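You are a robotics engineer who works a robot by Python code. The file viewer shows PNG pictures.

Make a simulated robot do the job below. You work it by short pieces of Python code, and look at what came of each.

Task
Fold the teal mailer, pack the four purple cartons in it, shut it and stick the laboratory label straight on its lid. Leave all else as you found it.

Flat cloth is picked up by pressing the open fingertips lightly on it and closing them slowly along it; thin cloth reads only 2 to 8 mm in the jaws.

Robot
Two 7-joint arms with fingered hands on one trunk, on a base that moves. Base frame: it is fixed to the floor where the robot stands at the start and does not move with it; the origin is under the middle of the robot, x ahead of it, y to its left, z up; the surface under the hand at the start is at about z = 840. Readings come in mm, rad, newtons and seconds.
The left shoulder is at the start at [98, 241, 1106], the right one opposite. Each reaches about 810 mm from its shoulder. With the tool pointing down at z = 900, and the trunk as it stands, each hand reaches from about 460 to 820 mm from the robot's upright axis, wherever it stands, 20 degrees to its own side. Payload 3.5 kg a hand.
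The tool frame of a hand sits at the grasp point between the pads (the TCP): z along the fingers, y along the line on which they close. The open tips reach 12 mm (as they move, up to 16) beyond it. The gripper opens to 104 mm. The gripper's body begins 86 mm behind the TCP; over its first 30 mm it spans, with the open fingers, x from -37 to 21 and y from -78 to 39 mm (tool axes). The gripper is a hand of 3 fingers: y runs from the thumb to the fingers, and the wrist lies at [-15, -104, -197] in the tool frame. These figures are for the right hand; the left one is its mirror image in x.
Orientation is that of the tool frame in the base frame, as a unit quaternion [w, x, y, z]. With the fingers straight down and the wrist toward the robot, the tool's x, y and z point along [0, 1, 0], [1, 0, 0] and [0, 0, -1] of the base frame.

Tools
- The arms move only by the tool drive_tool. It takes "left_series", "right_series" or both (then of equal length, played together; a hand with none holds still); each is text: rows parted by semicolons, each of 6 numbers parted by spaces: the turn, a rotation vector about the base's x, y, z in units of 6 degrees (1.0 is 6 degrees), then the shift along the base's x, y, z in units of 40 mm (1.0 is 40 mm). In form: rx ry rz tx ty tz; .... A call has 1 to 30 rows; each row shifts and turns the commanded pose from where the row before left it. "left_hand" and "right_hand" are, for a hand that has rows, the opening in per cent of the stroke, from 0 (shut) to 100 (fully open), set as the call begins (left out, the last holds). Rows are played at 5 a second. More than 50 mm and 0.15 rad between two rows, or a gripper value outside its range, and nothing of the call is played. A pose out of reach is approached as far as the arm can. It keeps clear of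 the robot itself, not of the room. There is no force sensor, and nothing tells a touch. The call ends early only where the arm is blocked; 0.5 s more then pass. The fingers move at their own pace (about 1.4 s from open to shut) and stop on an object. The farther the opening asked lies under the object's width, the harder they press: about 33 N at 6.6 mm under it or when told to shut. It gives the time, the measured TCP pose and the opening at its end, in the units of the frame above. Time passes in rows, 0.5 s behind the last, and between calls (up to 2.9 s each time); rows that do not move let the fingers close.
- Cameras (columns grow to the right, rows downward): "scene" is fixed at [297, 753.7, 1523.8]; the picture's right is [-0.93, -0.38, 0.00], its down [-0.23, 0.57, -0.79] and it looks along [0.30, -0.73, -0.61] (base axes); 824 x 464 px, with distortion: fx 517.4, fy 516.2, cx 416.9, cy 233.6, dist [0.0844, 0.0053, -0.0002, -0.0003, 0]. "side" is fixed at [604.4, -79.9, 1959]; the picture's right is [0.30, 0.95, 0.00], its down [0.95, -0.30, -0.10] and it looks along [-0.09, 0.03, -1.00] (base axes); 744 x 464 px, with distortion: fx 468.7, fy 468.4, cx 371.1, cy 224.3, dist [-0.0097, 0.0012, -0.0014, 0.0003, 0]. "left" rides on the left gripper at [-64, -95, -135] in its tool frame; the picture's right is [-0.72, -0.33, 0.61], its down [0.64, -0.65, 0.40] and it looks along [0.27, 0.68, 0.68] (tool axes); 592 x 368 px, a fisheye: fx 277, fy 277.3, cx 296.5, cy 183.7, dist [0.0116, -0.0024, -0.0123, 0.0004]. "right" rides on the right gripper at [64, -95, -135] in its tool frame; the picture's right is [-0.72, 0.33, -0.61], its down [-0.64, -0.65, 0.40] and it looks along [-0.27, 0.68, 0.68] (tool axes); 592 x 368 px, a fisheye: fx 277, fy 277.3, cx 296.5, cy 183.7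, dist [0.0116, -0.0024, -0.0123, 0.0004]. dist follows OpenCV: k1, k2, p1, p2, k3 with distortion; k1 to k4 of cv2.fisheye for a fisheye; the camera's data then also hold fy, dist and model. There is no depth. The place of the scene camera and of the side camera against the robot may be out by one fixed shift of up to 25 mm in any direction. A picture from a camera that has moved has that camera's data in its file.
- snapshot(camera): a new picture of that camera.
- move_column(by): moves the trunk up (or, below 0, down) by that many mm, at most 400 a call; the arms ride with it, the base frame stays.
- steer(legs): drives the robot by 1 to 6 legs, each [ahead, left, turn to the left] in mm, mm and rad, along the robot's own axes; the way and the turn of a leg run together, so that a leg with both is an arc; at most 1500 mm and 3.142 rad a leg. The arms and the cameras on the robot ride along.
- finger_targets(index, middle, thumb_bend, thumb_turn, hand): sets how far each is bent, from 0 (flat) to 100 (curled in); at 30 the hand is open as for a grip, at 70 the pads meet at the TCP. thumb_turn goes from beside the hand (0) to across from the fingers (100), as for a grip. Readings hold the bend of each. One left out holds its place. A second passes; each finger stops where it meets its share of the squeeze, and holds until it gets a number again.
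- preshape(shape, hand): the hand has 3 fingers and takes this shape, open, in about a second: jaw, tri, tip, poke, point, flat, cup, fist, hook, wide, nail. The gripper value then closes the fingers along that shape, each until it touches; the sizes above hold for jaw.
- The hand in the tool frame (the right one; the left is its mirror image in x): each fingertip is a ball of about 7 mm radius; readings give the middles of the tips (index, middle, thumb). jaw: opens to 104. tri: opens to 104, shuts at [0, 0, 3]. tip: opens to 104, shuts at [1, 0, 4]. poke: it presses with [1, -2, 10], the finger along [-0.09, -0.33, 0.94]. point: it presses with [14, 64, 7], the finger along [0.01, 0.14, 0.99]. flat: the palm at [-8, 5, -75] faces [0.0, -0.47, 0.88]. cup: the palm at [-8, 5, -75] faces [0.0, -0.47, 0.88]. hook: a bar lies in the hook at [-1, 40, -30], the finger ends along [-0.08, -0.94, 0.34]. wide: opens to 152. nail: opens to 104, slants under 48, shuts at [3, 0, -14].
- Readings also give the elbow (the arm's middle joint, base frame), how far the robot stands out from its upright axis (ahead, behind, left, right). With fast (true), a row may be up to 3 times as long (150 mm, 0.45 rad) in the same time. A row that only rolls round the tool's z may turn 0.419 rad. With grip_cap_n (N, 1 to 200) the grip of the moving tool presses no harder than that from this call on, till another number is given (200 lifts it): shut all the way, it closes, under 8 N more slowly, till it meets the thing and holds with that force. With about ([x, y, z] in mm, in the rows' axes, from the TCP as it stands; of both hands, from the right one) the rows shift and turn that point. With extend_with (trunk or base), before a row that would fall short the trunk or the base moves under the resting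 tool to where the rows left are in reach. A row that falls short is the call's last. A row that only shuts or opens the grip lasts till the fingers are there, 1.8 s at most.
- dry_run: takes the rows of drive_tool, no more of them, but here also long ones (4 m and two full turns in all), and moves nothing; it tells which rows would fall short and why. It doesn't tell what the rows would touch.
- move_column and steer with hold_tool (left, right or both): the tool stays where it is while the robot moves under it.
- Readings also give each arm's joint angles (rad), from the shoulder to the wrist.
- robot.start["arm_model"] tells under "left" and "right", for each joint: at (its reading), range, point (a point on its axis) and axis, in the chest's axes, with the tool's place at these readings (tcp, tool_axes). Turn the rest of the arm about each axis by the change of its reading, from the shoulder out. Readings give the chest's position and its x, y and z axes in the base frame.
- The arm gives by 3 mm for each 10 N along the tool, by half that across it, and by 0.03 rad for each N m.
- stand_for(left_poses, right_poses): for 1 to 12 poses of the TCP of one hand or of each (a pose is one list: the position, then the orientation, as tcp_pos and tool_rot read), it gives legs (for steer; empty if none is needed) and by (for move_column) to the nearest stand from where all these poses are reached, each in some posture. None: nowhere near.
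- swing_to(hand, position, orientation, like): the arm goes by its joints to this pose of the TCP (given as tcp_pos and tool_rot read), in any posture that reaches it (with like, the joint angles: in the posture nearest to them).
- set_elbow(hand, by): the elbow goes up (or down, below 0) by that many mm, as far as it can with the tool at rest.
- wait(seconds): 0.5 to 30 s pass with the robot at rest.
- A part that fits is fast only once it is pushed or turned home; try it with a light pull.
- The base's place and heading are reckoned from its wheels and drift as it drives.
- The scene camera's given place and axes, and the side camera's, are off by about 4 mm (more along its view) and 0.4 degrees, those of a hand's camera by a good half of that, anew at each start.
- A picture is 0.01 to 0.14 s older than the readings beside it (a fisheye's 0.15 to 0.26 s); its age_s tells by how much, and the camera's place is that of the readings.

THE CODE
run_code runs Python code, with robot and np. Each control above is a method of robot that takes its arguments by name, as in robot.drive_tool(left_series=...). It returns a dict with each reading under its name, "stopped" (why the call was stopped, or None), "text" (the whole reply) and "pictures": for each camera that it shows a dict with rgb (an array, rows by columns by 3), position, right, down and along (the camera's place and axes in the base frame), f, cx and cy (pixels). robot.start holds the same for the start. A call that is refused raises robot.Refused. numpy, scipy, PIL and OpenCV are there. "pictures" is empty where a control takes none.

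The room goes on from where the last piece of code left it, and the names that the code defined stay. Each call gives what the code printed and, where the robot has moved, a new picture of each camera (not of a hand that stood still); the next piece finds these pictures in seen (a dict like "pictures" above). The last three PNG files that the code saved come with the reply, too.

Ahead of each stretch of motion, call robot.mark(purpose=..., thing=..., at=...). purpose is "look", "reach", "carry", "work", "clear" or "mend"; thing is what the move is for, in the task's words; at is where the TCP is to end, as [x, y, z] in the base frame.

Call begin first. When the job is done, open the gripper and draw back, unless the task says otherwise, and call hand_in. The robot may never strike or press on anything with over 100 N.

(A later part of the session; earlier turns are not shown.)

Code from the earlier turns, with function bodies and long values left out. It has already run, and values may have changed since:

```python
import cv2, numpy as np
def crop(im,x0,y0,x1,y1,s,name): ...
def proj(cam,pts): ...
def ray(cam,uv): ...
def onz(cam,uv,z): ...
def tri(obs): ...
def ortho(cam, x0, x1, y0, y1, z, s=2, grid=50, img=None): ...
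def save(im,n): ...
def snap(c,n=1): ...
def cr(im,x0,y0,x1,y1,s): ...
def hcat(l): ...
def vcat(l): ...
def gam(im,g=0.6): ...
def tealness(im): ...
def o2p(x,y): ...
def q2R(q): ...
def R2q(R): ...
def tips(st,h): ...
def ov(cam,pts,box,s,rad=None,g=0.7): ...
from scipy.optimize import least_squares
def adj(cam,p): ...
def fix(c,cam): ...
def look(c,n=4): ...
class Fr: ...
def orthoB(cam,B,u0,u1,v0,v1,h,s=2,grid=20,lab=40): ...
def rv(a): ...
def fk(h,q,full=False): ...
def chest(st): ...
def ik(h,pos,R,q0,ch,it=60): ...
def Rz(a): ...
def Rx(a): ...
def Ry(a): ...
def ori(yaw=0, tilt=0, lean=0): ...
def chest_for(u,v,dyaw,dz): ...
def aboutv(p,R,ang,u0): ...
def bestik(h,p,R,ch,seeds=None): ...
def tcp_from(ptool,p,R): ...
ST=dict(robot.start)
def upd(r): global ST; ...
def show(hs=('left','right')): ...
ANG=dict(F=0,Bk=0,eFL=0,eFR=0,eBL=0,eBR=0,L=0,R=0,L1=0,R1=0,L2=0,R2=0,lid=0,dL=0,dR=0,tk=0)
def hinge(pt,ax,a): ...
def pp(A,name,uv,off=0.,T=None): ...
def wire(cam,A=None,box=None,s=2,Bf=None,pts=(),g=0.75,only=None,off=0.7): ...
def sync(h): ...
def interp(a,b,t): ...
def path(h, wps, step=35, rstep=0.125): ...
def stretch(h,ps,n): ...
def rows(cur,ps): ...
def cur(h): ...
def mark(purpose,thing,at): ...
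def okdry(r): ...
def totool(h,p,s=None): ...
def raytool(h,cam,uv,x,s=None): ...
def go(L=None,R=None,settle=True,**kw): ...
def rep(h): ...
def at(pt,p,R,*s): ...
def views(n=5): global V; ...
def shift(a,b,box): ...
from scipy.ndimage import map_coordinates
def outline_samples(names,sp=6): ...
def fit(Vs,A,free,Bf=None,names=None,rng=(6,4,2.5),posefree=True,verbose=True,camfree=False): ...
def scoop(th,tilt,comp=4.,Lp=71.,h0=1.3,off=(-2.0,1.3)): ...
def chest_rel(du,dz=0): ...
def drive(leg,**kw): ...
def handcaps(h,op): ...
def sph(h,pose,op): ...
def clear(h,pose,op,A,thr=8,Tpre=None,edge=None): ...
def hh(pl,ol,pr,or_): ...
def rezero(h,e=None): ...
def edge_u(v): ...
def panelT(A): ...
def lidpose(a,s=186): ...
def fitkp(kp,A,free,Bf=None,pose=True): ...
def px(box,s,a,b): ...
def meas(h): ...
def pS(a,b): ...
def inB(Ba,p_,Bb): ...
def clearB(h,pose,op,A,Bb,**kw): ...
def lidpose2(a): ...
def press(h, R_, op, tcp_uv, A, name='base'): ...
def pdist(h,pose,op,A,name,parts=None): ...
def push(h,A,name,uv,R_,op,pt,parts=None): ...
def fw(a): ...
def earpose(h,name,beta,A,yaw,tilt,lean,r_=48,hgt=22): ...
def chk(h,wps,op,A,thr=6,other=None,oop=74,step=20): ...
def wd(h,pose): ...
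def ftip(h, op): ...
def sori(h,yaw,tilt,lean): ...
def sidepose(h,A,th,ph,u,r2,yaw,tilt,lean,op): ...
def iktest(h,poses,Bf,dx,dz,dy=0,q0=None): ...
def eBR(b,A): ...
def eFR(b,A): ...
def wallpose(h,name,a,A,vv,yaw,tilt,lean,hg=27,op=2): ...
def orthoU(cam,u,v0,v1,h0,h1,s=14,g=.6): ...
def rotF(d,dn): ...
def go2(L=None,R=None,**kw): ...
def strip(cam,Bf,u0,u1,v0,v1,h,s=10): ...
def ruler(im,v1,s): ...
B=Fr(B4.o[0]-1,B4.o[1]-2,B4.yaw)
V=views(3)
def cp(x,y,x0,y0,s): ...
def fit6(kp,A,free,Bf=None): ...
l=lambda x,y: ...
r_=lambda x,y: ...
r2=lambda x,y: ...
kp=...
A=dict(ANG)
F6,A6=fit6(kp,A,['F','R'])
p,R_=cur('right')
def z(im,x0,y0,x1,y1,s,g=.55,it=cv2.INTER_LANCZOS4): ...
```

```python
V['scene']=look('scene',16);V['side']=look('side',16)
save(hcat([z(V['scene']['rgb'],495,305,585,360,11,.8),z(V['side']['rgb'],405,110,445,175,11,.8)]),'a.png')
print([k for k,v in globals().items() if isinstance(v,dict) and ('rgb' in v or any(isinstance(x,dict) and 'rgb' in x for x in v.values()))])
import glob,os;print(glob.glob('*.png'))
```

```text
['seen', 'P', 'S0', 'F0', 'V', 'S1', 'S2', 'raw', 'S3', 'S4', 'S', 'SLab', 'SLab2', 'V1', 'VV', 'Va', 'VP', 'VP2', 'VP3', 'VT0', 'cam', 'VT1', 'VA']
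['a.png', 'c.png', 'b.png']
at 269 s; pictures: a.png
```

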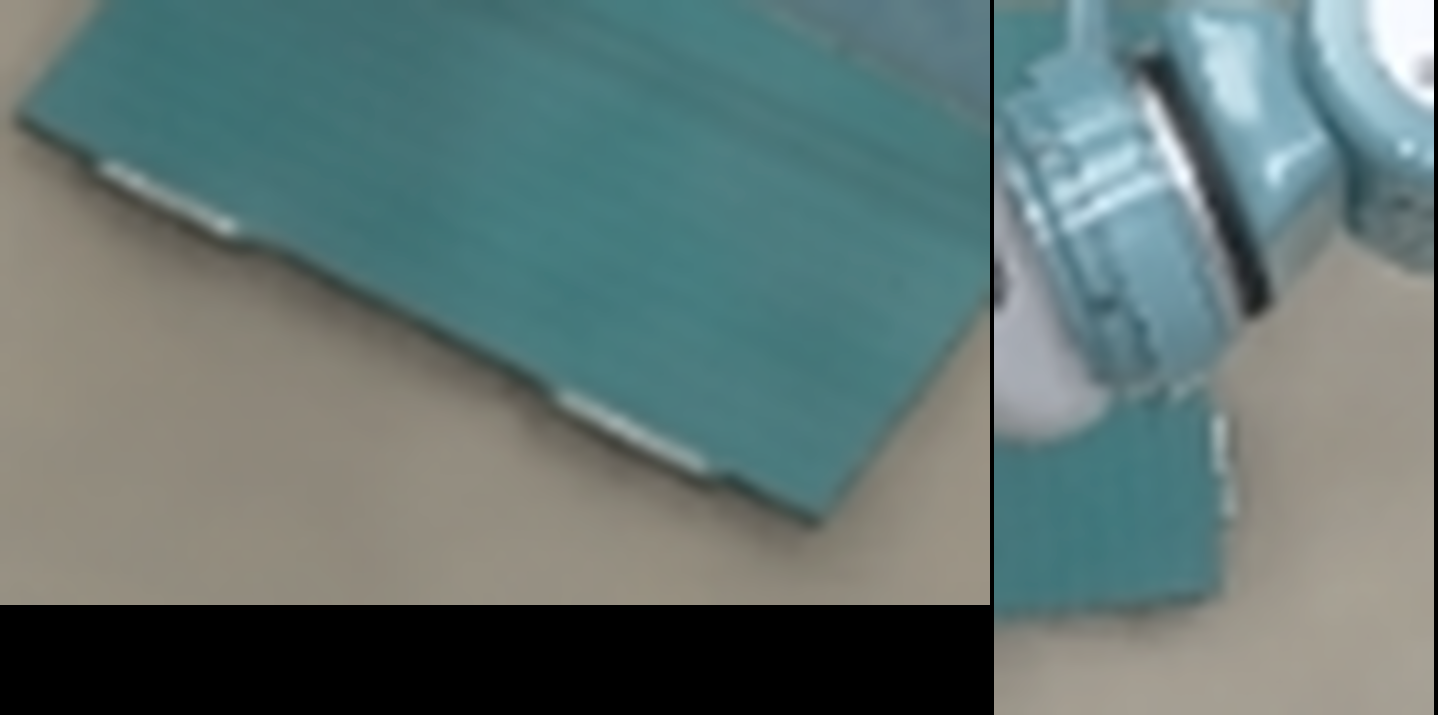

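```python
cam=V['left']
def plane_v(cam,Bf,u0,u1,h0,h1,v,s=10):
    us=u1-np.arange(int((u1-u0)*s))/s;hs=h1-np.arange(int((h1-h0)*s))/s
    H_,U_=np.meshgrid(hs,us,indexing='ij');uv=proj(cam,Bf.w(np.stack([U_,np.full_like(U_,v),H_],-1)))
    return np.stack([map_coordinates(cam['rgb'][...,c].astype(float),[uv[...,1],uv[...,0]],order=3) for c in range(3)],-1),us,hs
l=lambda x,y:cp(x,y,380,90,6);r_=lambda x,y:cp(x-904,y,180,60,6)
kp=[('left','R2',(70,-195.5),-1,l(86,540)),('left','R2',(-70,-195.5),-1,l(615,120)),('left','F',(-143.5,-114.5),0,l(655,108)),
('left','base',(54,-110.6),0,cp(325,460,420,190,18)),('left','base',(-23,-110.6),0,cp(1120-904,582,475,150,18)),('left','base',(-54,-110.6),0,cp(1462-904,340,475,150,18)),
('left','base',(-54,110.6),0,cp(643,275,510,280,10)),('left','base',(-23,110.6),0,cp(205,530,510,280,10)),
('right','R',(-73.5,-117.5),-1.5,r_(1003,582)),('right','R',(-73.5,-188.5),-1,r_(1437,365)),('right','F',(-143.5,-114.5),-1,r_(1415,300)),
('right','base',(-54,110.6),0,(352,41)),('right','base',(-23,110.6),0,(366,62)),('right','base',(23,110.6),0,(385,95)),('right','base',(54,110.6),0,(395,113)),
('right','R',(73.5,-188.5),-1,cp(1175-824,505,380,270,14))]
F6,A6=fit6(kp,A,['F','R'])
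im,us,hs=plane_v(cam,F6,-80,80,-8,14,-109)
save(gam(np.clip(im,0,255).astype(np.uint8),.55),'a.png')
for a,b in[(-46,-30),(-66,-58),(-20,-14),(32,46),(58,66)]:
    m=(us>a)&(us<b);pr=im[:,m].mean(1)
    print((a,b));print(' h',hs[60:180:5].round(1).tolist());print(' R',pr[60:180:5,0].round().astype(int).tolist());print(' G',pr[60:180:5,1].round().astype(int).tolist())
im2,_,_=plane_v(cam,F6,-80,80,62,84,-109);save(gam(np.clip(im2,0,255).astype(np.uint8),.55),'b.png')
```

```text
d [0.1 3.7 1.5] rot [ 0.09 -0.24 -1.93] {'F': 86.8, 'R': 91.1} [-1.4 -0.8 -0.5  1.4  0.8  0.5]
[[-0.6, 0.4], [1.5, 0.0], [-0.9, -0.6], [-0.5, 0.5], [0.1, 0.6], [1.1, -0.5], [0.6, -0.2], [-1.3, 0.1], [-1.3, 0.2], [-0.5, 0.6], [0.5, -0.5], [0.4, -0.9], [0.1, 0.5], [-0.7, -0.2], [0.2, 2.3], [0.4, -0.9]]
(-46, -30)
 h [8.0, 7.5, 7.0, 6.5, 6.0, 5.5, 5.0, 4.5, 4.0, 3.5, 3.0, 2.5, 2.0, 1.5, 1.0, 0.5, 0.0, -0.5, -1.0, -1.5, -2.0, -2.5, -3.0, -3.5]
 R [8, 7, 9, 14, 26, 39, 42, 33, 16, 4, 3, 12, 21, 27, 28, 27, 26, 26, 26, 26, 26, 26, 26, 26]
 G [26, 25, 25, 28, 38, 49, 52, 41, 24, 13, 14, 25, 37, 45, 49, 50, 50, 51, 52, 53, 53, 54, 54, 55]
(-66, -58)
 h [8.0, 7.5, 7.0, 6.5, 6.0, 5.5, 5.0, 4.5, 4.0, 3.5, 3.0, 2.5, 2.0, 1.5, 1.0, 0.5, 0.0, -0.5, -1.0, -1.5, -2.0, -2.5, -3.0, -3.5]
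 R [5, 3, 1, -1, 1, 6, 14, 20, 21, 20, 19, 19, 19, 19, 19, 19, 19, 21, 22, 23, 23, 24, 24, 25]
 G [19, 15, 12, 10, 12, 19, 28, 35, 37, 37, 37, 37, 38, 39, 39, 40, 41, 43, 45, 46, 47, 48, 49, 50]
(-20, -14)
 h [8.0, 7.5, 7.0, 6.5, 6.0, 5.5, 5.0, 4.5, 4.0, 3.5, 3.0, 2.5, 2.0, 1.5, 1.0, 0.5, 0.0, -0.5, -1.0, -1.5, -2.0, -2.5, -3.0, -3.5]
 R [8, 6, 5, 3, 4, 7, 12, 16, 18, 18, 18, 17, 17, 18, 18, 18, 19, 19, 20, 20, 20, 21, 21, 22]
 G [22, 21, 18, 16, 16, 20, 25, 30, 33, 34, 34, 34, 34, 35, 36, 37, 38, 39, 40, 41, 42, 44, 45, 47]
(32, 46)
 h [8.0, 7.5, 7.0, 6.5, 6.0, 5.5, 5.0, 4.5, 4.0, 3.5, 3.0, 2.5, 2.0, 1.5, 1.0, 0.5, 0.0, -0.5, -1.0, -1.5, -2.0, -2.5, -3.0, -3.5]
 R [4, 4, 4, 7, 13, 20, 26, 25, 19, 11, 6, 6, 9, 13, 16, 17, 16, 16, 15, 15, 15, 14, 14, 14]
 G [19, 18, 18, 19, 24, 30, 34, 32, 25, 18, 13, 15, 20, 26, 31, 34, 35, 36, 36, 37, 37, 37, 37, 37]
(58, 66)
 h [8.0, 7.5, 7.0, 6.5, 6.0, 5.5, 5.0, 4.5, 4.0, 3.5, 3.0, 2.5, 2.0, 1.5, 1.0, 0.5, 0.0, -0.5, -1.0, -1.5, -2.0, -2.5, -3.0, -3.5]
 R [6, 5, 3, 1, 1, 3, 7, 11, 15, 16, 17, 16, 16, 16, 16, 16, 16, 16, 16, 16, 16, 16, 16, 16]
 G [20, 18, 16, 14, 14, 16, 20, 25, 29, 31, 32, 33, 33, 33, 33, 33, 33, 34, 34, 34, 35, 35, 35, 36]
at 269 s; pictures: a.png, b.png
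```

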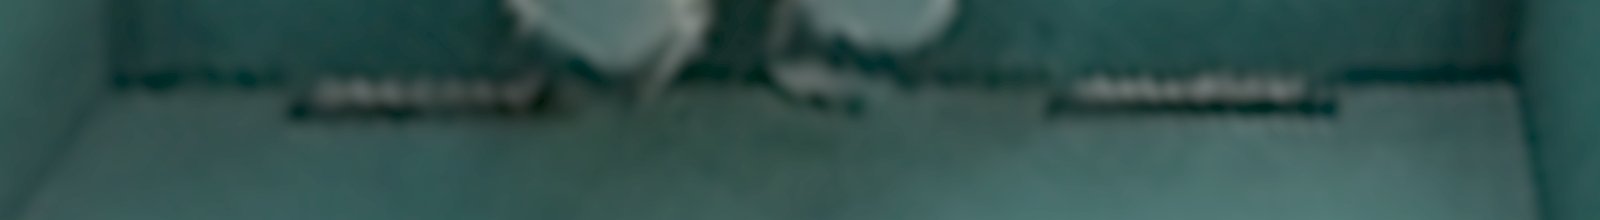

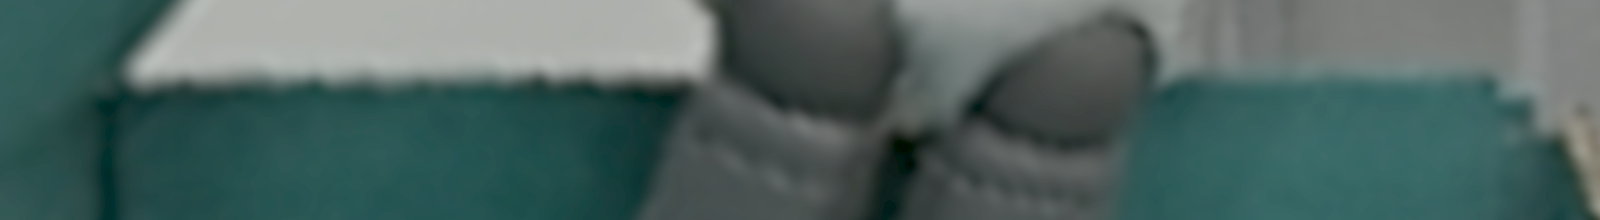

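```python
cam=V['right']
for R1 in (50,60,70,80,90,100):
    a=dict(A6);a['R1']=R1
    q=proj(cam,F6.w(np.array([pp(a,'R1',(-70,-188.5),-2),pp(a,'R1',(-70,-195.5),-2)])));d=q[1]-q[0]
    print(R1,q.round(1).tolist(),round(np.degrees(np.arctan2(-d[1],d[0])),1),np.hypot(*d).round(1))
print(cp(480,515,250,100,18),cp(705,325,250,100,18),np.degrees(np.arctan2(190,225)))
save(hcat([z(cam['rgb'],265,110,300,135,26,.8,cv2.INTER_CUBIC),z(cam['rgb'],255,105,395,305,4,.6)]),'a.png')
```

```text
50 [[271.5, 127.2], [286.5, 115.9]] 37.1 18.8
60 [[272.3, 126.7], [286.5, 115.0]] 39.3 18.4
70 [[272.9, 126.1], [285.9, 114.6]] 41.7 17.3
80 [[273.6, 125.5], [284.9, 114.4]] 44.3 15.8
90 [[274.1, 124.9], [283.5, 114.7]] 47.5 13.9
100 [[274.5, 124.4], [281.8, 115.2]] 51.8 11.7
(276.19444444444446, 128.13888888888889) (288.69444444444446, 117.58333333333333) 40.17923392190735
at 269 s; pictures: a.png
```

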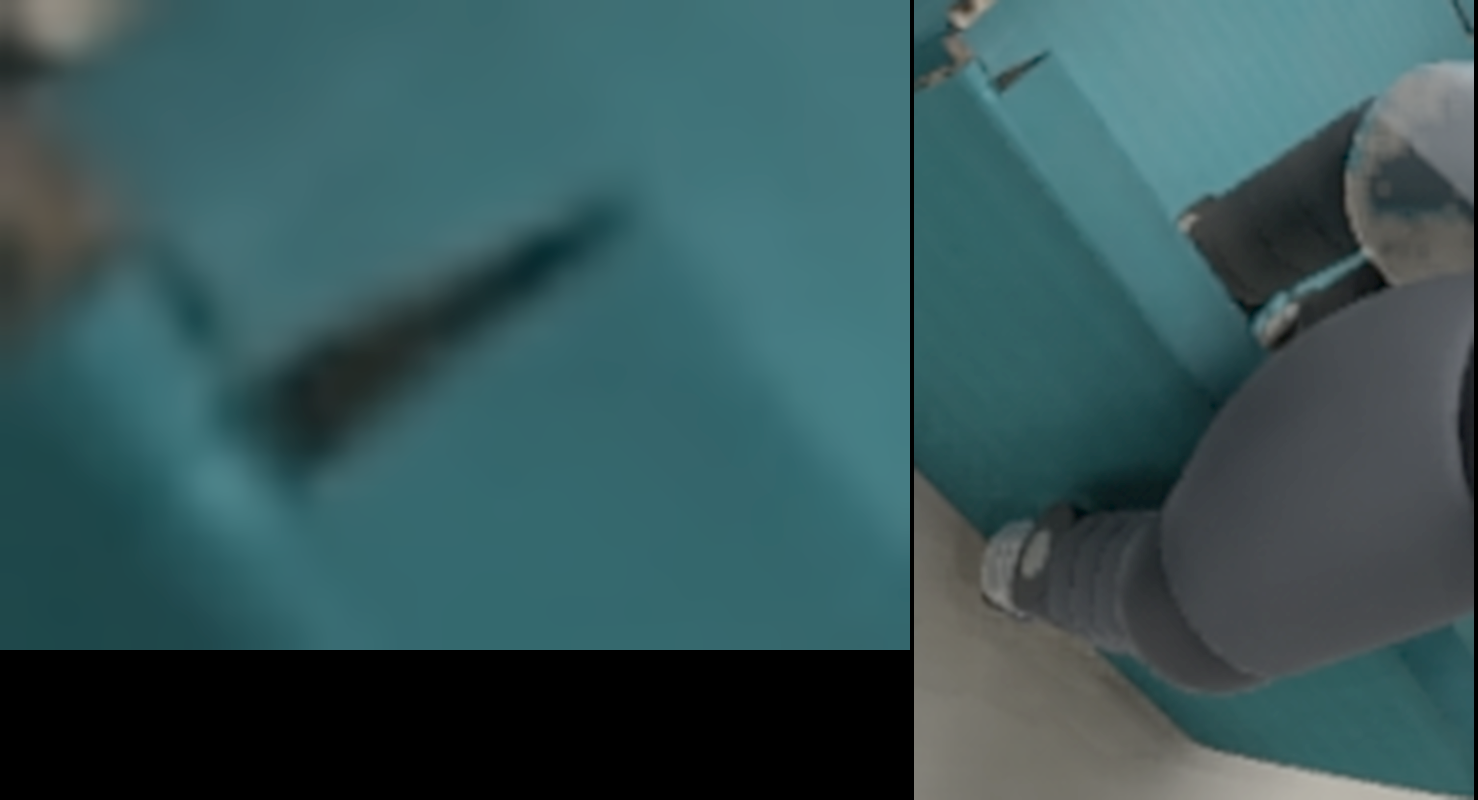

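```python
Bn=Fr(*B.w([0.1,3.7,0])[:2],B.yaw-1.93);B=Bn
ANG.update(F=87,R=91,R1=62,R2=118)
show();print(cur('right')[0])
pr=meas('right')
A=dict(ANG);A['lid']=16;A['Bk']=87
res=[]
for u in (-52,-46,-40,38,46,52):
  for yaw in (-120,-105,-90,-75,-60,-30,0,30,60,90,120,-150,180,150):
    for tilt in (-15,0,15,30,45):
      for lean in (-30,-15,0,15,30,45):
        R_=ori(yaw,tilt,lean);pose=at(ftip('left',30),np.array([u,-110.,83]),R_)
        d=hh(pose,30,pr,8)
        if d[2]<4: continue
        w=wd('left',pose)
        if not 262<w<565: continue
        c=clear('left',pose,30,A,4)
        c={k:v for k,v in c.items() if k not in('R','R1','R2','eFR','eBR')}
        if c: continue
        res.append((round(np.degrees(np.arccos(-R_[2,2]))),u,yaw,tilt,lean,d,round(w)))
for r in sorted(res)[:50]: print(r)
print(len(res))
```

```text
left tcp [ 66.2  87.6 121.9] open 3.9 tips [[63.1, 77.4, 125.1], [80.0, 83.4, 124.7], [65.1, 92.1, 113.5]] q [0.988, 0.546, -0.93, 1.21, 2.396, -1.119, -1.538]
right tcp [  -0.5 -116.5   20.4] open 8.5 tips [[-6.0, -103.6, 14.9], [15.4, -105.2, 17.8], [0.7, -123.2, 19.1]] q [0.569, 0.534, -0.817, 2.206, 0.623, -1.569, -0.222]
[   3.84043944 -116.93699596    8.        ]
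(30, -52, -90, 0, 30, ('m', 'wr', 8.5), 312)
(33, -52, -90, -15, 30, ('palm', 'wr', 7.8), 314)
(33, -52, -90, 15, 30, ('t', 'i', 6.4), 335)
(41, -52, 30, 30, -30, ('i', 'palm', 8.0), 357)
(45, -52, -90, 0, 45, ('t', 'i', 9.0), 286)
(45, -52, -75, 0, 45, ('m', 'palm', 9.8), 277)
(45, -46, -75, 0, 45, ('m', 't', 6.5), 282)
(47, -52, -105, -15, 45, ('t', 'palm', 4.3), 288)
(47, -52, -90, -15, 45, ('palm', 'cam', 9.6), 284)
(47, -52, 30, 45, -15, ('m', 'palm', 8.9), 414)
(47, -46, -90, -15, 45, ('m', 'palm', 7.4), 289)
(47, -46, -75, 15, 45, ('m', 'palm', 6.7), 290)
(52, -52, 30, 45, -30, ('m', 'palm', 12.0), 410)
(52, -46, 30, 45, -30, ('m', 'palm', 6.7), 412)
14
at 269 s; pictures: none, as the robot has not moved
```

```python
def palmgap(h,pose,hr=76.5,vr=110.5,xs=(-25,-10,0,10,18)):
    sv=-1 if h=='right' else 1;m=1 if h=='right' else -1;out=[]
    us=np.arange(-70,70.,1);P_=(np.stack([us,np.full_like(us,sv*vr),np.full_like(us,hr)],1)-pose[0])@pose[1]
    for x in xs:
        k=np.abs(P_[:,0]*m-x).argmin();out.append((x,int(us[k]),int(P_[k,1]),round(float((P_[k]-[0,5,-75])@[0,-.47,.88]),1)))
    return out
for tilt in (0,8,16):
  for lean in (-25,-32,-40):
    R_=ori(90,tilt,lean);th=np.array([-.5,-6.2,3.]);hT={-25:17,-32:22,-40:28}[lean]
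    pose=at(th,np.array([0.7,-123.2,hT]),R_)
    print(tilt,lean,'tcp',pose[0].round(1),'tips h',[(pose[0]+R_@np.array(t))[2].round(1) for t in([6,13,3],[-11,13,4])],palmgap('right',pose),clear('right',pose,8,ANG,3),wd('right',pose))
cam=V['left']
save(hcat([z(V['left']['rgb'],100,100,330,300,4,.6),z(V['right']['rgb'],260,100,540,320,3.5,.6)]),'a.png')
```

```text
0 -25 tcp [  -1.  -117.    19.5] tips h [np.float64(14.3), np.float64(20.5)] [(-25, 0, 6, 20.2), (-10, -17, 6, 13.9), (0, -28, 6, 9.8), (10, -39, 6, 5.7), (18, -47, 6, 2.7)] {'eBR': ('m', 1.5, 'in'), 'eFR': ('i', 1.5, 'in'), 'R': ('t', 1.5, 'out'), 'R2': ('m', -3.4, 'out')} 277
0 -32 tcp [  -1.3 -117.    24.3] tips h [np.float64(18.6), np.float64(26.7)] [(-25, -4, 6, 25.1), (-10, -22, 6, 16.7), (0, -34, 6, 11.1), (10, -46, 6, 5.5), (18, -55, 6, 1.3)] {'eBR': ('m', 1.5, 'in'), 'eFR': ('i', 1.5, 'in'), 'R': ('t', 1.6, 'out'), 'R2': ('m', -3.5, 'out')} 266
0 -40 tcp [  -1.6 -117.    30. ] tips h [np.float64(23.8), np.float64(34.0)] [(-25, -8, 6, 30.3), (-10, -28, 6, 19.0), (0, -41, 6, 11.7), (10, -54, 6, 4.3), (18, -64, 6, -1.4)] {'eBR': ('m', 1.5, 'in'), 'eFR': ('i', 1.6, 'in'), 'R': ('t', 1.7, 'out'), 'R2': ('m', -3.6, 'out')} 259
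8 -25 tcp [  -1.4 -117.5   20.3] tips h [np.float64(16.7), np.float64(23.0)] [(-25, 0, 13, 18.8), (-10, -17, 14, 12.0), (0, -28, 15, 7.7), (10, -39, 16, 3.3), (18, -47, 16, 0.1)] {'eBR': ('m', 1.4, 'in'), 'eFR': ('i', 1.4, 'in'), 'R': ('t', 1.5, 'out'), 'R1': ('i', -0.1, 'in'), 'R2': ('m', -3.5, 'out')} 278
8 -32 tcp [  -1.8 -117.5   25. ] tips h [np.float64(20.8), np.float64(29.0)] [(-25, -4, 13, 23.9), (-10, -22, 14, 15.0), (0, -34, 15, 9.0), (10, -46, 16, 3.1), (18, -55, 16, -1.4)] {'eBR': ('m', 1.4, 'in'), 'eFR': ('i', 1.4, 'in'), 'R': ('t', 1.6, 'out'), 'R1': ('i', -0.3, 'in'), 'R2': ('m', -3.6, 'out')} 268
8 -40 tcp [  -2.1 -117.5   30.6] tips h [np.float64(25.9), np.float64(36.0)] [(-25, -8, 12, 29.5), (-10, -28, 14, 17.5), (0, -41, 15, 9.6), (10, -54, 16, 1.8), (18, -64, 17, -4.2)] {'eBR': ('m', 1.4, 'in'), 'eFR': ('i', 1.4, 'in'), 'R': ('t', 1.7, 'out'), 'R1': ('i', -0.7, 'in'), 'R2': ('m', -3.7, 'out')} 260
16 -25 tcp [  -1.7 -118.1   21. ] tips h [np.float64(19.0), np.float64(25.4)] [(-25, 0, 20, 18.4), (-10, -17, 22, 11.3), (0, -28, 24, 6.8), (10, -39, 25, 2.3), (18, -47, 26, -1.0)] {'eBR': ('m', 1.0, 'in'), 'eFR': ('i', -1.2, 'in'), 'R': ('i', -0.3, 'in'), 'R1': ('i', -5.9, 'in'), 'R2': ('i', -8.0, 'out')} 287
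16 -32 tcp [  -2.2 -118.1   25.6] tips h [np.float64(23.0), np.float64(31.2)] [(-25, -4, 19, 23.7), (-10, -22, 22, 14.4), (0, -34, 23, 8.2), (10, -46, 25, 2.0), (18, -55, 26, -2.6)] {'eBR': ('m', 1.0, 'in'), 'eFR': ('i', -1.4, 'in'), 'R': ('i', -0.3, 'in'), 'R1': ('i', -5.8, 'in'), 'R2': ('i', -8.0, 'out')} 277
16 -40 tcp [  -2.6 -118.1   31.2] tips h [np.float64(27.9), np.float64(38.1)] [(-25, -8, 17, 29.6), (-10, -28, 21, 17.0), (0, -41, 23, 8.9), (10, -54, 25, 0.7), (18, -64, 27, -5.6)] {'eBR': ('m', 1.0, 'in'), 'eFR': ('i', -1.7, 'in'), 'R': ('i', -1.4, 'in'), 'R1': ('i', -6.8, 'out'), 'R2': ('i', -7.9, 'out')} 269
at 269 s; pictures: a.png
```

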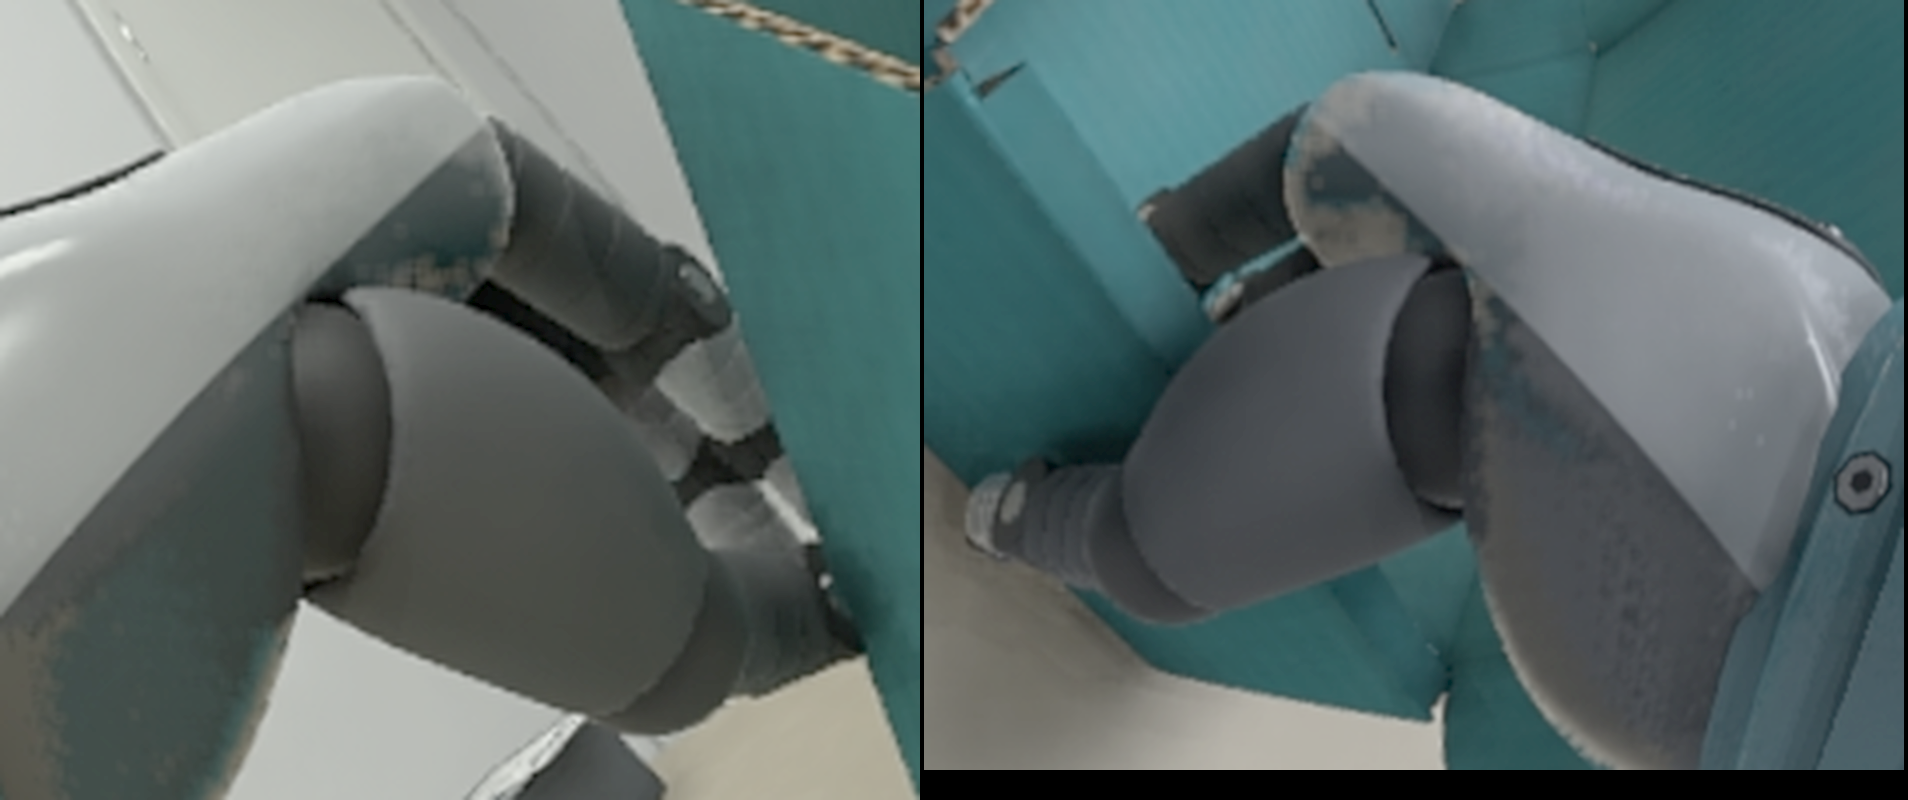

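```python
p,R_=meas('right');p=p+[0,0,.6]
c=np.array([58,82,0.]);wps=[(p,R_,6)]
for a in np.linspace(0,13,5)[1:]:
    wps.append((c+Rz(a)@(p-c),Rz(a)@R_,14))
go(R=wps,dry=True)
mark('carry','teal mailer',wps[-1][0])
go(R=wps)
Bp=B;B=Fr(*Bp.w(c+Rz(13)@(-c))[:2],Bp.yaw+13)
views(6);show()
Fn,An=fit({k:V[k] for k in('scene','side')},ANG,['lid','dL','F','Bk'],rng=(5,3,2))
save(hcat([wire(V['left'],box=(300,60,592,368),s=2.5),wire(V['right'],s=2)]),'a.png')
save(hcat([z(V['left']['rgb'],380,90,530,240,6),z(V['right']['rgb'],180,60,330,200,6)]),'b.png')
```

```text
dry 7 rows: every row is in reach
right fingertips at the last pose, as now bent (base frame): [[291.0, -249.0, 856.0], [312.0, -251.0, 858.0], [298.0, -268.0, 860.0]]
right err [-0.4  0.4 -0.3] [ 0.4  0.4 -0.1] fkerr [-1.7  1.3  0.1] ft [[5.8, 16.2, 2.2], [-12.4, 14.8, 6.2], [1.5, -3.3, 2.4]]
right tcp [  45.3 -124.2   20.7] open 8.1 tips [[37.0, -110.6, 13.8], [55.5, -107.9, 14.3], [45.2, -128.1, 18.8]] q [0.654, 0.604, -0.768, 2.061, 0.871, -1.463, -0.545]
left tcp [ 68.9  87.1 121.6] open 3.2 tips [[63.6, 77.9, 124.8], [81.4, 79.9, 124.4], [68.2, 90.9, 112.7]] q [0.988, 0.548, -0.93, 1.215, 2.396, -1.117, -1.536]
right tcp [  -0.8 -116.1   20.7] open 8.1 tips [[-5.8, -101.0, 13.8], [12.8, -102.5, 14.3], [-1.7, -119.9, 18.8]] q [0.654, 0.604, -0.768, 2.061, 0.871, -1.463, -0.545]
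shift [0.5 4.4] dyaw -2.3 {'lid': 28.9, 'dL': 51.5, 'F': 88.7, 'Bk': 87.4} {'scene': (180, [-0.5, -0.1, 0.1]), 'side': (195, [0.5, 0.1, -0.0])} rms 0.91
at 271 s; pictures: scene, right, side, a.png, b.png
```

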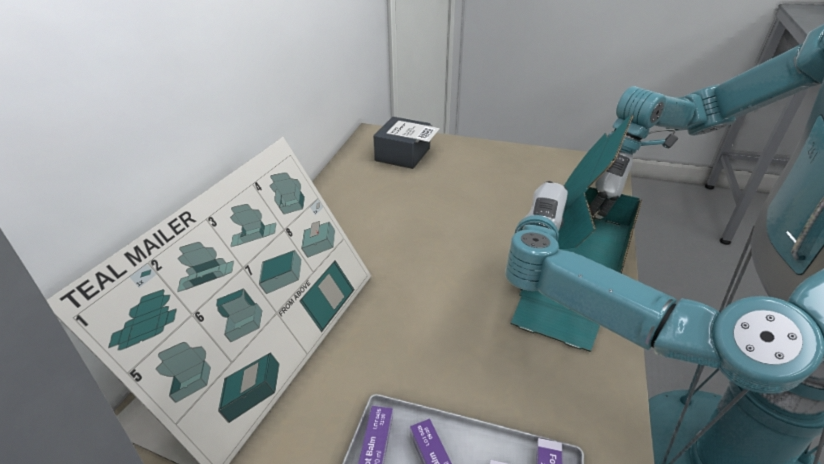

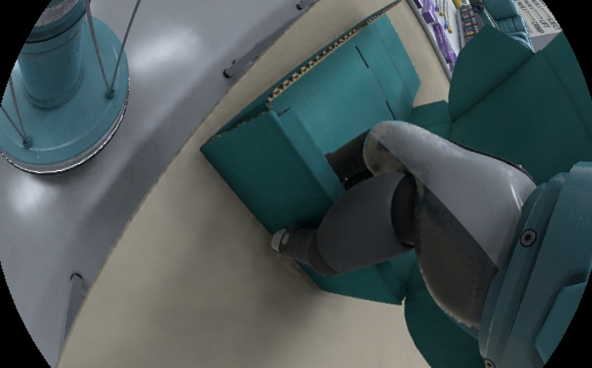

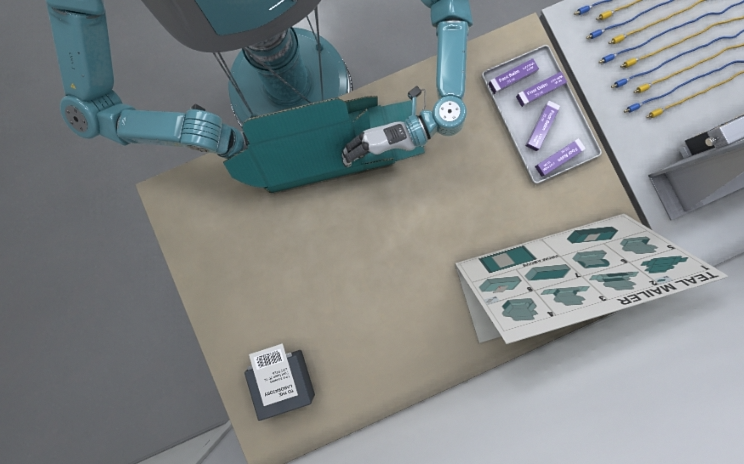

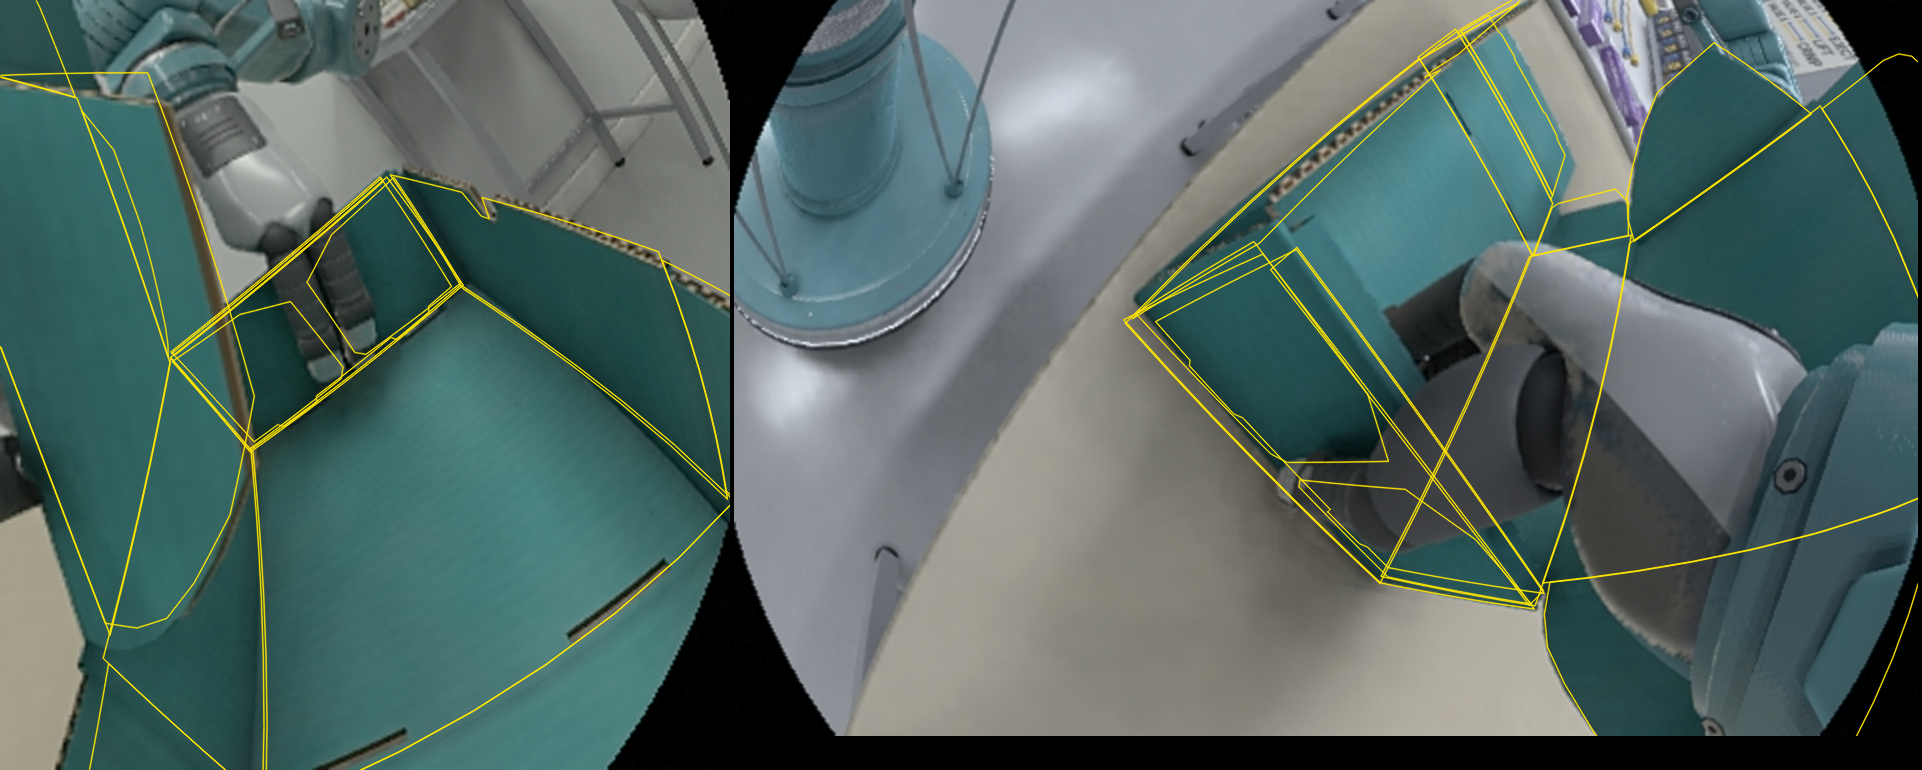

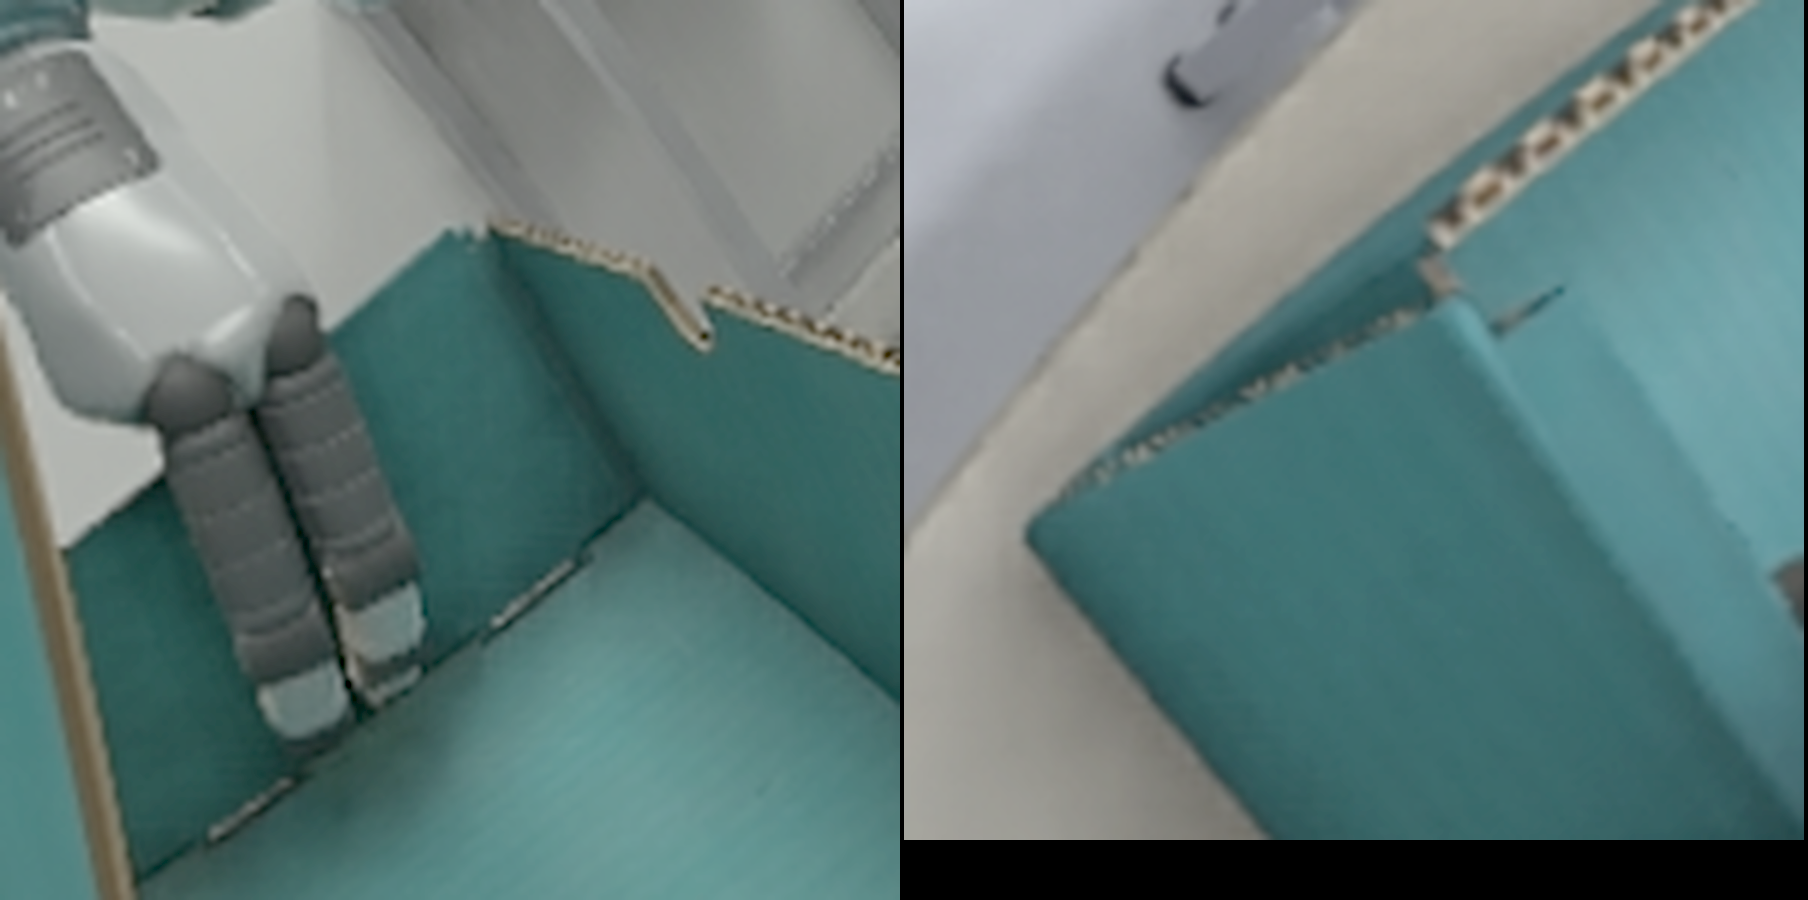

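```python
V['left']=look('left',16);V['right']=look('right',16)
l=lambda x,y:cp(x,y,380,90,6);r_=lambda x,y:cp(x-904,y,180,60,6);l2=lambda x,y:cp(x,y,300,60,2.5)
kp=[('left','R2',(-70,-195.5),-1,l(448,230)),('left','F',(-143.5,-114.5),0,l(490,226)),
('left','base',(54,-110.6),0,l(203,845)),('left','base',(-23,-110.6),0,l(485,640)),('left','base',(-54,-110.6),0,l(590,555)),
('left','base',(-54,110.6),0,l2(668,566)),('left','base',(-23,110.6),0,l2(570,640)),('left','base',(23,110.6),0,l2(407,735)),
('right','R',(-73.5,-117.5),-1.5,r_(1027,532)),('right','R',(-73.5,-188.5),-1,r_(1450,300)),('right','F',(-143.5,-114.5),-1,r_(1438,238)),
('right','base',(-54,110.6),0,(355,47)),('right','base',(-23,110.6),0,(368,67)),('right','base',(23,110.6),0,(386,101)),('right','base',(54,110.6),0,(396,119)),
('right','R',(73.5,-188.5),-1,(402,303))]
A=dict(ANG);A['R1']=80;A['R2']=100
F6,A6=fit6(kp,A,['F','R'])
def tabprof(cam,F6,sv=-1):
    im,us,hs=plane_v(cam,F6,-80,80,-8,14,sv*109)
    for a,b in[(-46,-30),(-66,-58),(32,46),(58,66)]:
        m=(us>a)&(us<b);pr=im[:,m].mean(1)
        print((a,b));print(' h',hs[60:160:5].round(1).tolist());print(' R',pr[60:160:5,0].round().astype(int).tolist());print(' G',pr[60:160:5,1].round().astype(int).tolist())
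    return gam(np.clip(im,0,255).astype(np.uint8),.55)
im=tabprof(V['left'],F6)
im2,_,_=plane_v(V['left'],F6,-80,80,62,84,-109)
save(vcat([im,gam(np.clip(im2,0,255).astype(np.uint8),.55)]),'a.png')
cam=V['right']
for R1 in (60,70,80,90,100):
    a=dict(A6);a['R1']=R1
    q=proj(cam,F6.w(np.array([pp(a,'R1',(-70,-188.5),-2),pp(a,'R1',(-70,-195.5),-2)])));d=q[1]-q[0]
    print(R1,q.round(1).tolist(),round(np.degrees(np.arctan2(-d[1],d[0])),1),np.hypot(*d).round(1))
save(z(cam['rgb'],265,98,300,123,26,.8,cv2.INTER_CUBIC),'b.png')
```

```text
d [1.3 5.5 2.6] rot [ 0.09 -0.54 -2.45] {'F': 87.1, 'R': 90.5} [-1.   0.1 -0.   1.  -0.1  0. ]
[[2.5, 0.6], [-1.3, -1.5], [-0.5, 1.2], [-0.2, 0.9], [1.0, 0.3], [0.6, -0.9], [-0.7, 0.4], [-0.3, -0.4], [-0.7, 0.3], [-0.4, 0.3], [0.9, -0.7], [-0.0, -0.7], [0.0, 1.5], [-0.5, -0.6], [-0.0, 1.9], [0.2, -0.4]]
(-46, -30)
 h [8.0, 7.5, 7.0, 6.5, 6.0, 5.5, 5.0, 4.5, 4.0, 3.5, 3.0, 2.5, 2.0, 1.5, 1.0, 0.5, 0.0, -0.5, -1.0, -1.5]
 R [9, 10, 14, 24, 37, 46, 45, 33, 17, 8, 8, 16, 25, 31, 33, 32, 32, 31, 31, 31]
 G [30, 30, 32, 40, 51, 59, 57, 44, 28, 20, 22, 33, 45, 53, 57, 59, 59, 60, 61, 62]
(-66, -58)
 h [8.0, 7.5, 7.0, 6.5, 6.0, 5.5, 5.0, 4.5, 4.0, 3.5, 3.0, 2.5, 2.0, 1.5, 1.0, 0.5, 0.0, -0.5, -1.0, -1.5]
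 R [6, 3, 1, 1, 4, 11, 18, 21, 22, 21, 21, 21, 21, 20, 20, 21, 22, 23, 24, 24]
 G [22, 18, 14, 14, 18, 26, 33, 38, 39, 40, 41, 41, 41, 42, 42, 43, 45, 46, 47, 49]
(32, 46)
 h [8.0, 7.5, 7.0, 6.5, 6.0, 5.5, 5.0, 4.5, 4.0, 3.5, 3.0, 2.5, 2.0, 1.5, 1.0, 0.5, 0.0, -0.5, -1.0, -1.5]
 R [7, 7, 8, 11, 17, 25, 32, 33, 28, 19, 10, 6, 7, 10, 13, 15, 15, 15, 14, 14]
 G [25, 24, 24, 25, 30, 36, 41, 41, 35, 26, 17, 14, 15, 20, 25, 29, 31, 32, 32, 33]
(58, 66)
 h [8.0, 7.5, 7.0, 6.5, 6.0, 5.5, 5.0, 4.5, 4.0, 3.5, 3.0, 2.5, 2.0, 1.5, 1.0, 0.5, 0.0, -0.5, -1.0, -1.5]
 R [9, 9, 7, 4, 2, 1, 3, 7, 11, 15, 17, 18, 19, 19, 19, 19, 19, 19, 19, 19]
 G [26, 25, 22, 19, 16, 15, 16, 21, 25, 30, 33, 34, 35, 36, 37, 37, 37, 37, 37, 37]
60 [[276.6, 113.6], [290.3, 103.3]] 36.8 17.1
70 [[277.2, 113.1], [289.8, 103.1]] 38.5 16.0
80 [[277.8, 112.6], [288.9, 103.2]] 40.4 14.5
90 [[278.4, 112.1], [287.6, 103.6]] 42.9 12.5
100 [[278.8, 111.7], [285.9, 104.2]] 46.3 10.3
at 271 s; pictures: a.png, b.png
```

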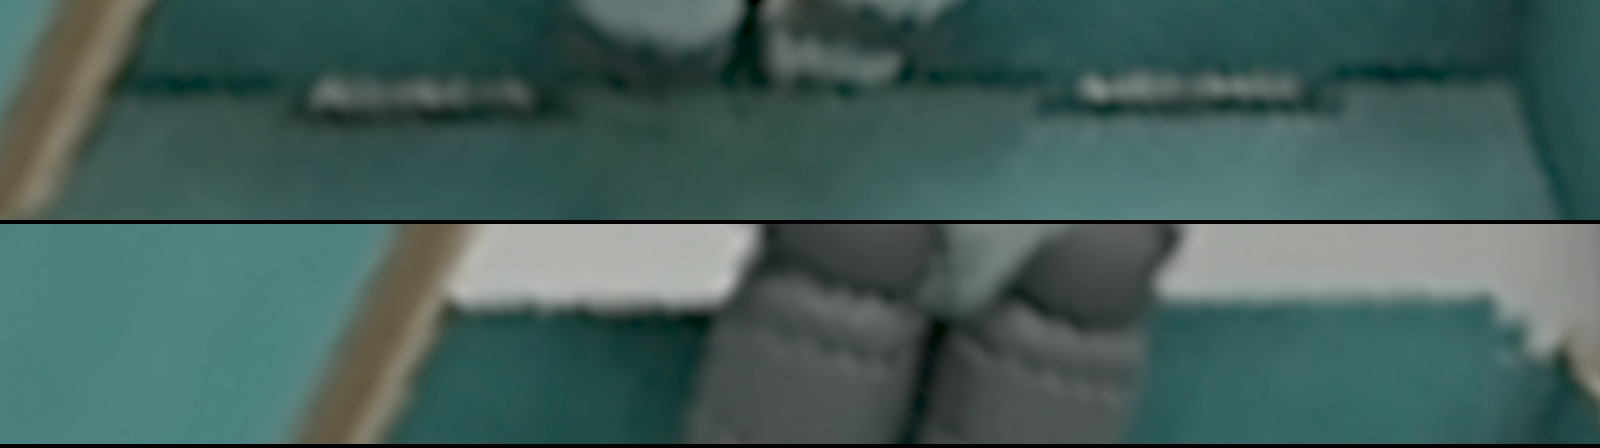

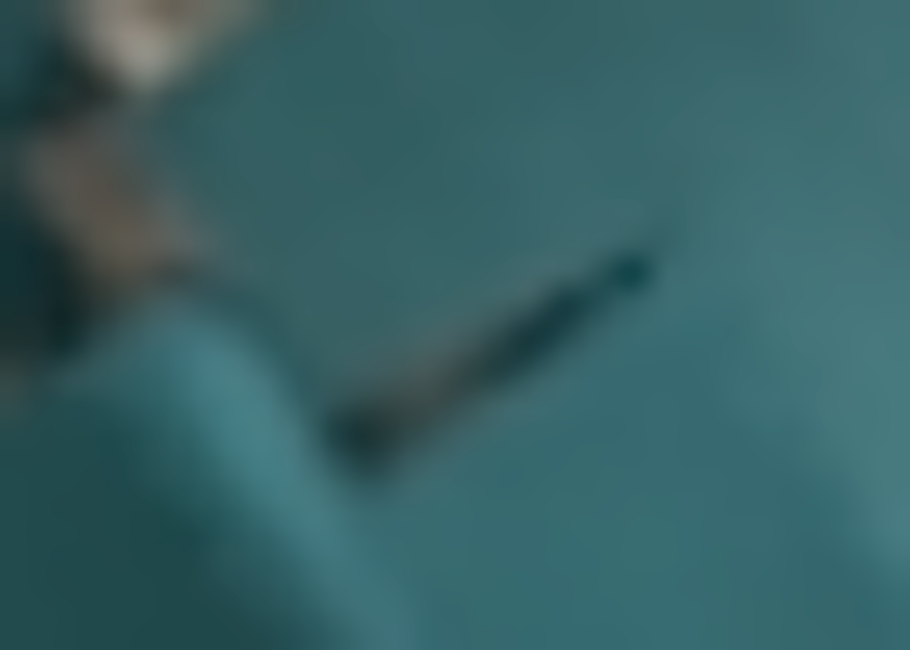

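```python
B=Fr(*B.w([0.9,4.5,0])[:2],B.yaw-2.35);ANG.update(lid=28.9,F=87,Bk=87.5)
show(['right'])
th=np.array(ST['right_fingertips'][2]);pt=B.l(tips(ST,'right'))[2]
R1_=ori(90,0,-33);pose=at(th,pt,R1_)
print(pose[0],palmgap('right',pose),[(pose[0]+R1_@np.array(t)).round(1) for t in ST['right_fingertips']],wd('right',pose),clear('right',pose,8,ANG,3))
p0=cur('right');wps=[at(th,pt,interp(p0,pose,t)[1]) for t in np.linspace(0,1,6)[1:]]
go(R=wps,dry=True)
mark('work','teal mailer: press the right inner wall out and its top down',pose[0])
go(R=[p0]+wps,grip_cap_n=5)
V['left']=look('left',8);V['right']=look('right',8)
save(hcat([z(V['left']['rgb'],380,90,530,240,6),z(V['right']['rgb'],180,60,480,330,3.3)]),'b.png')
```

```text
right tcp [   3.3 -120.5   20.7] open 8.1 tips [[-2.4, -105.7, 13.8], [16.3, -106.4, 14.3], [2.5, -124.4, 18.8]] q [0.654, 0.604, -0.768, 2.061, 0.871, -1.463, -0.545]
[   2.40569007 -121.06806549   21.6444839 ] [(-25, -3, 10, 20.3), (-10, -21, 10, 11.7), (0, -33, 10, 5.9), (10, -45, 10, 0.2), (18, -55, 10, -4.6)] [array([  -1.3, -104.9,   16.6]), array([  16.2, -106.3,   23.2]), array([   2.5, -124.4,   18.8])] 299 {'eBR': ('m', -2.6, 'in'), 'eFR': ('i', -1.0, 'in'), 'R': ('m', 0.0, 'in'), 'R1': ('palm', 0.4, 'out'), 'R2': ('m', -7.5, 'out')}
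dry 5 rows: every row is in reach
right fingertips at the last pose, as now bent (base frame): [[292.0, -246.0, 858.0], [310.0, -248.0, 864.0], [295.0, -265.0, 860.0]]
right err [-0.6  1.3  1.1] [-0.1  0.6 -0.1] fkerr [-0.9  1.7  0.4] ft [[5.9, 35.3, 4.1], [-11.9, 12.1, 4.9], [0.1, -7.8, 3.0]]
right tcp [   1.8 -119.7   22.7] open 15.8 tips [[-0.9, -84.4, 16.0], [14.5, -107.6, 24.9], [3.3, -127.5, 20.1]] q [0.358, 0.763, -0.707, 2.265, 0.571, -1.012, -0.576]
at 273 s; pictures: scene, right, side, b.png
```

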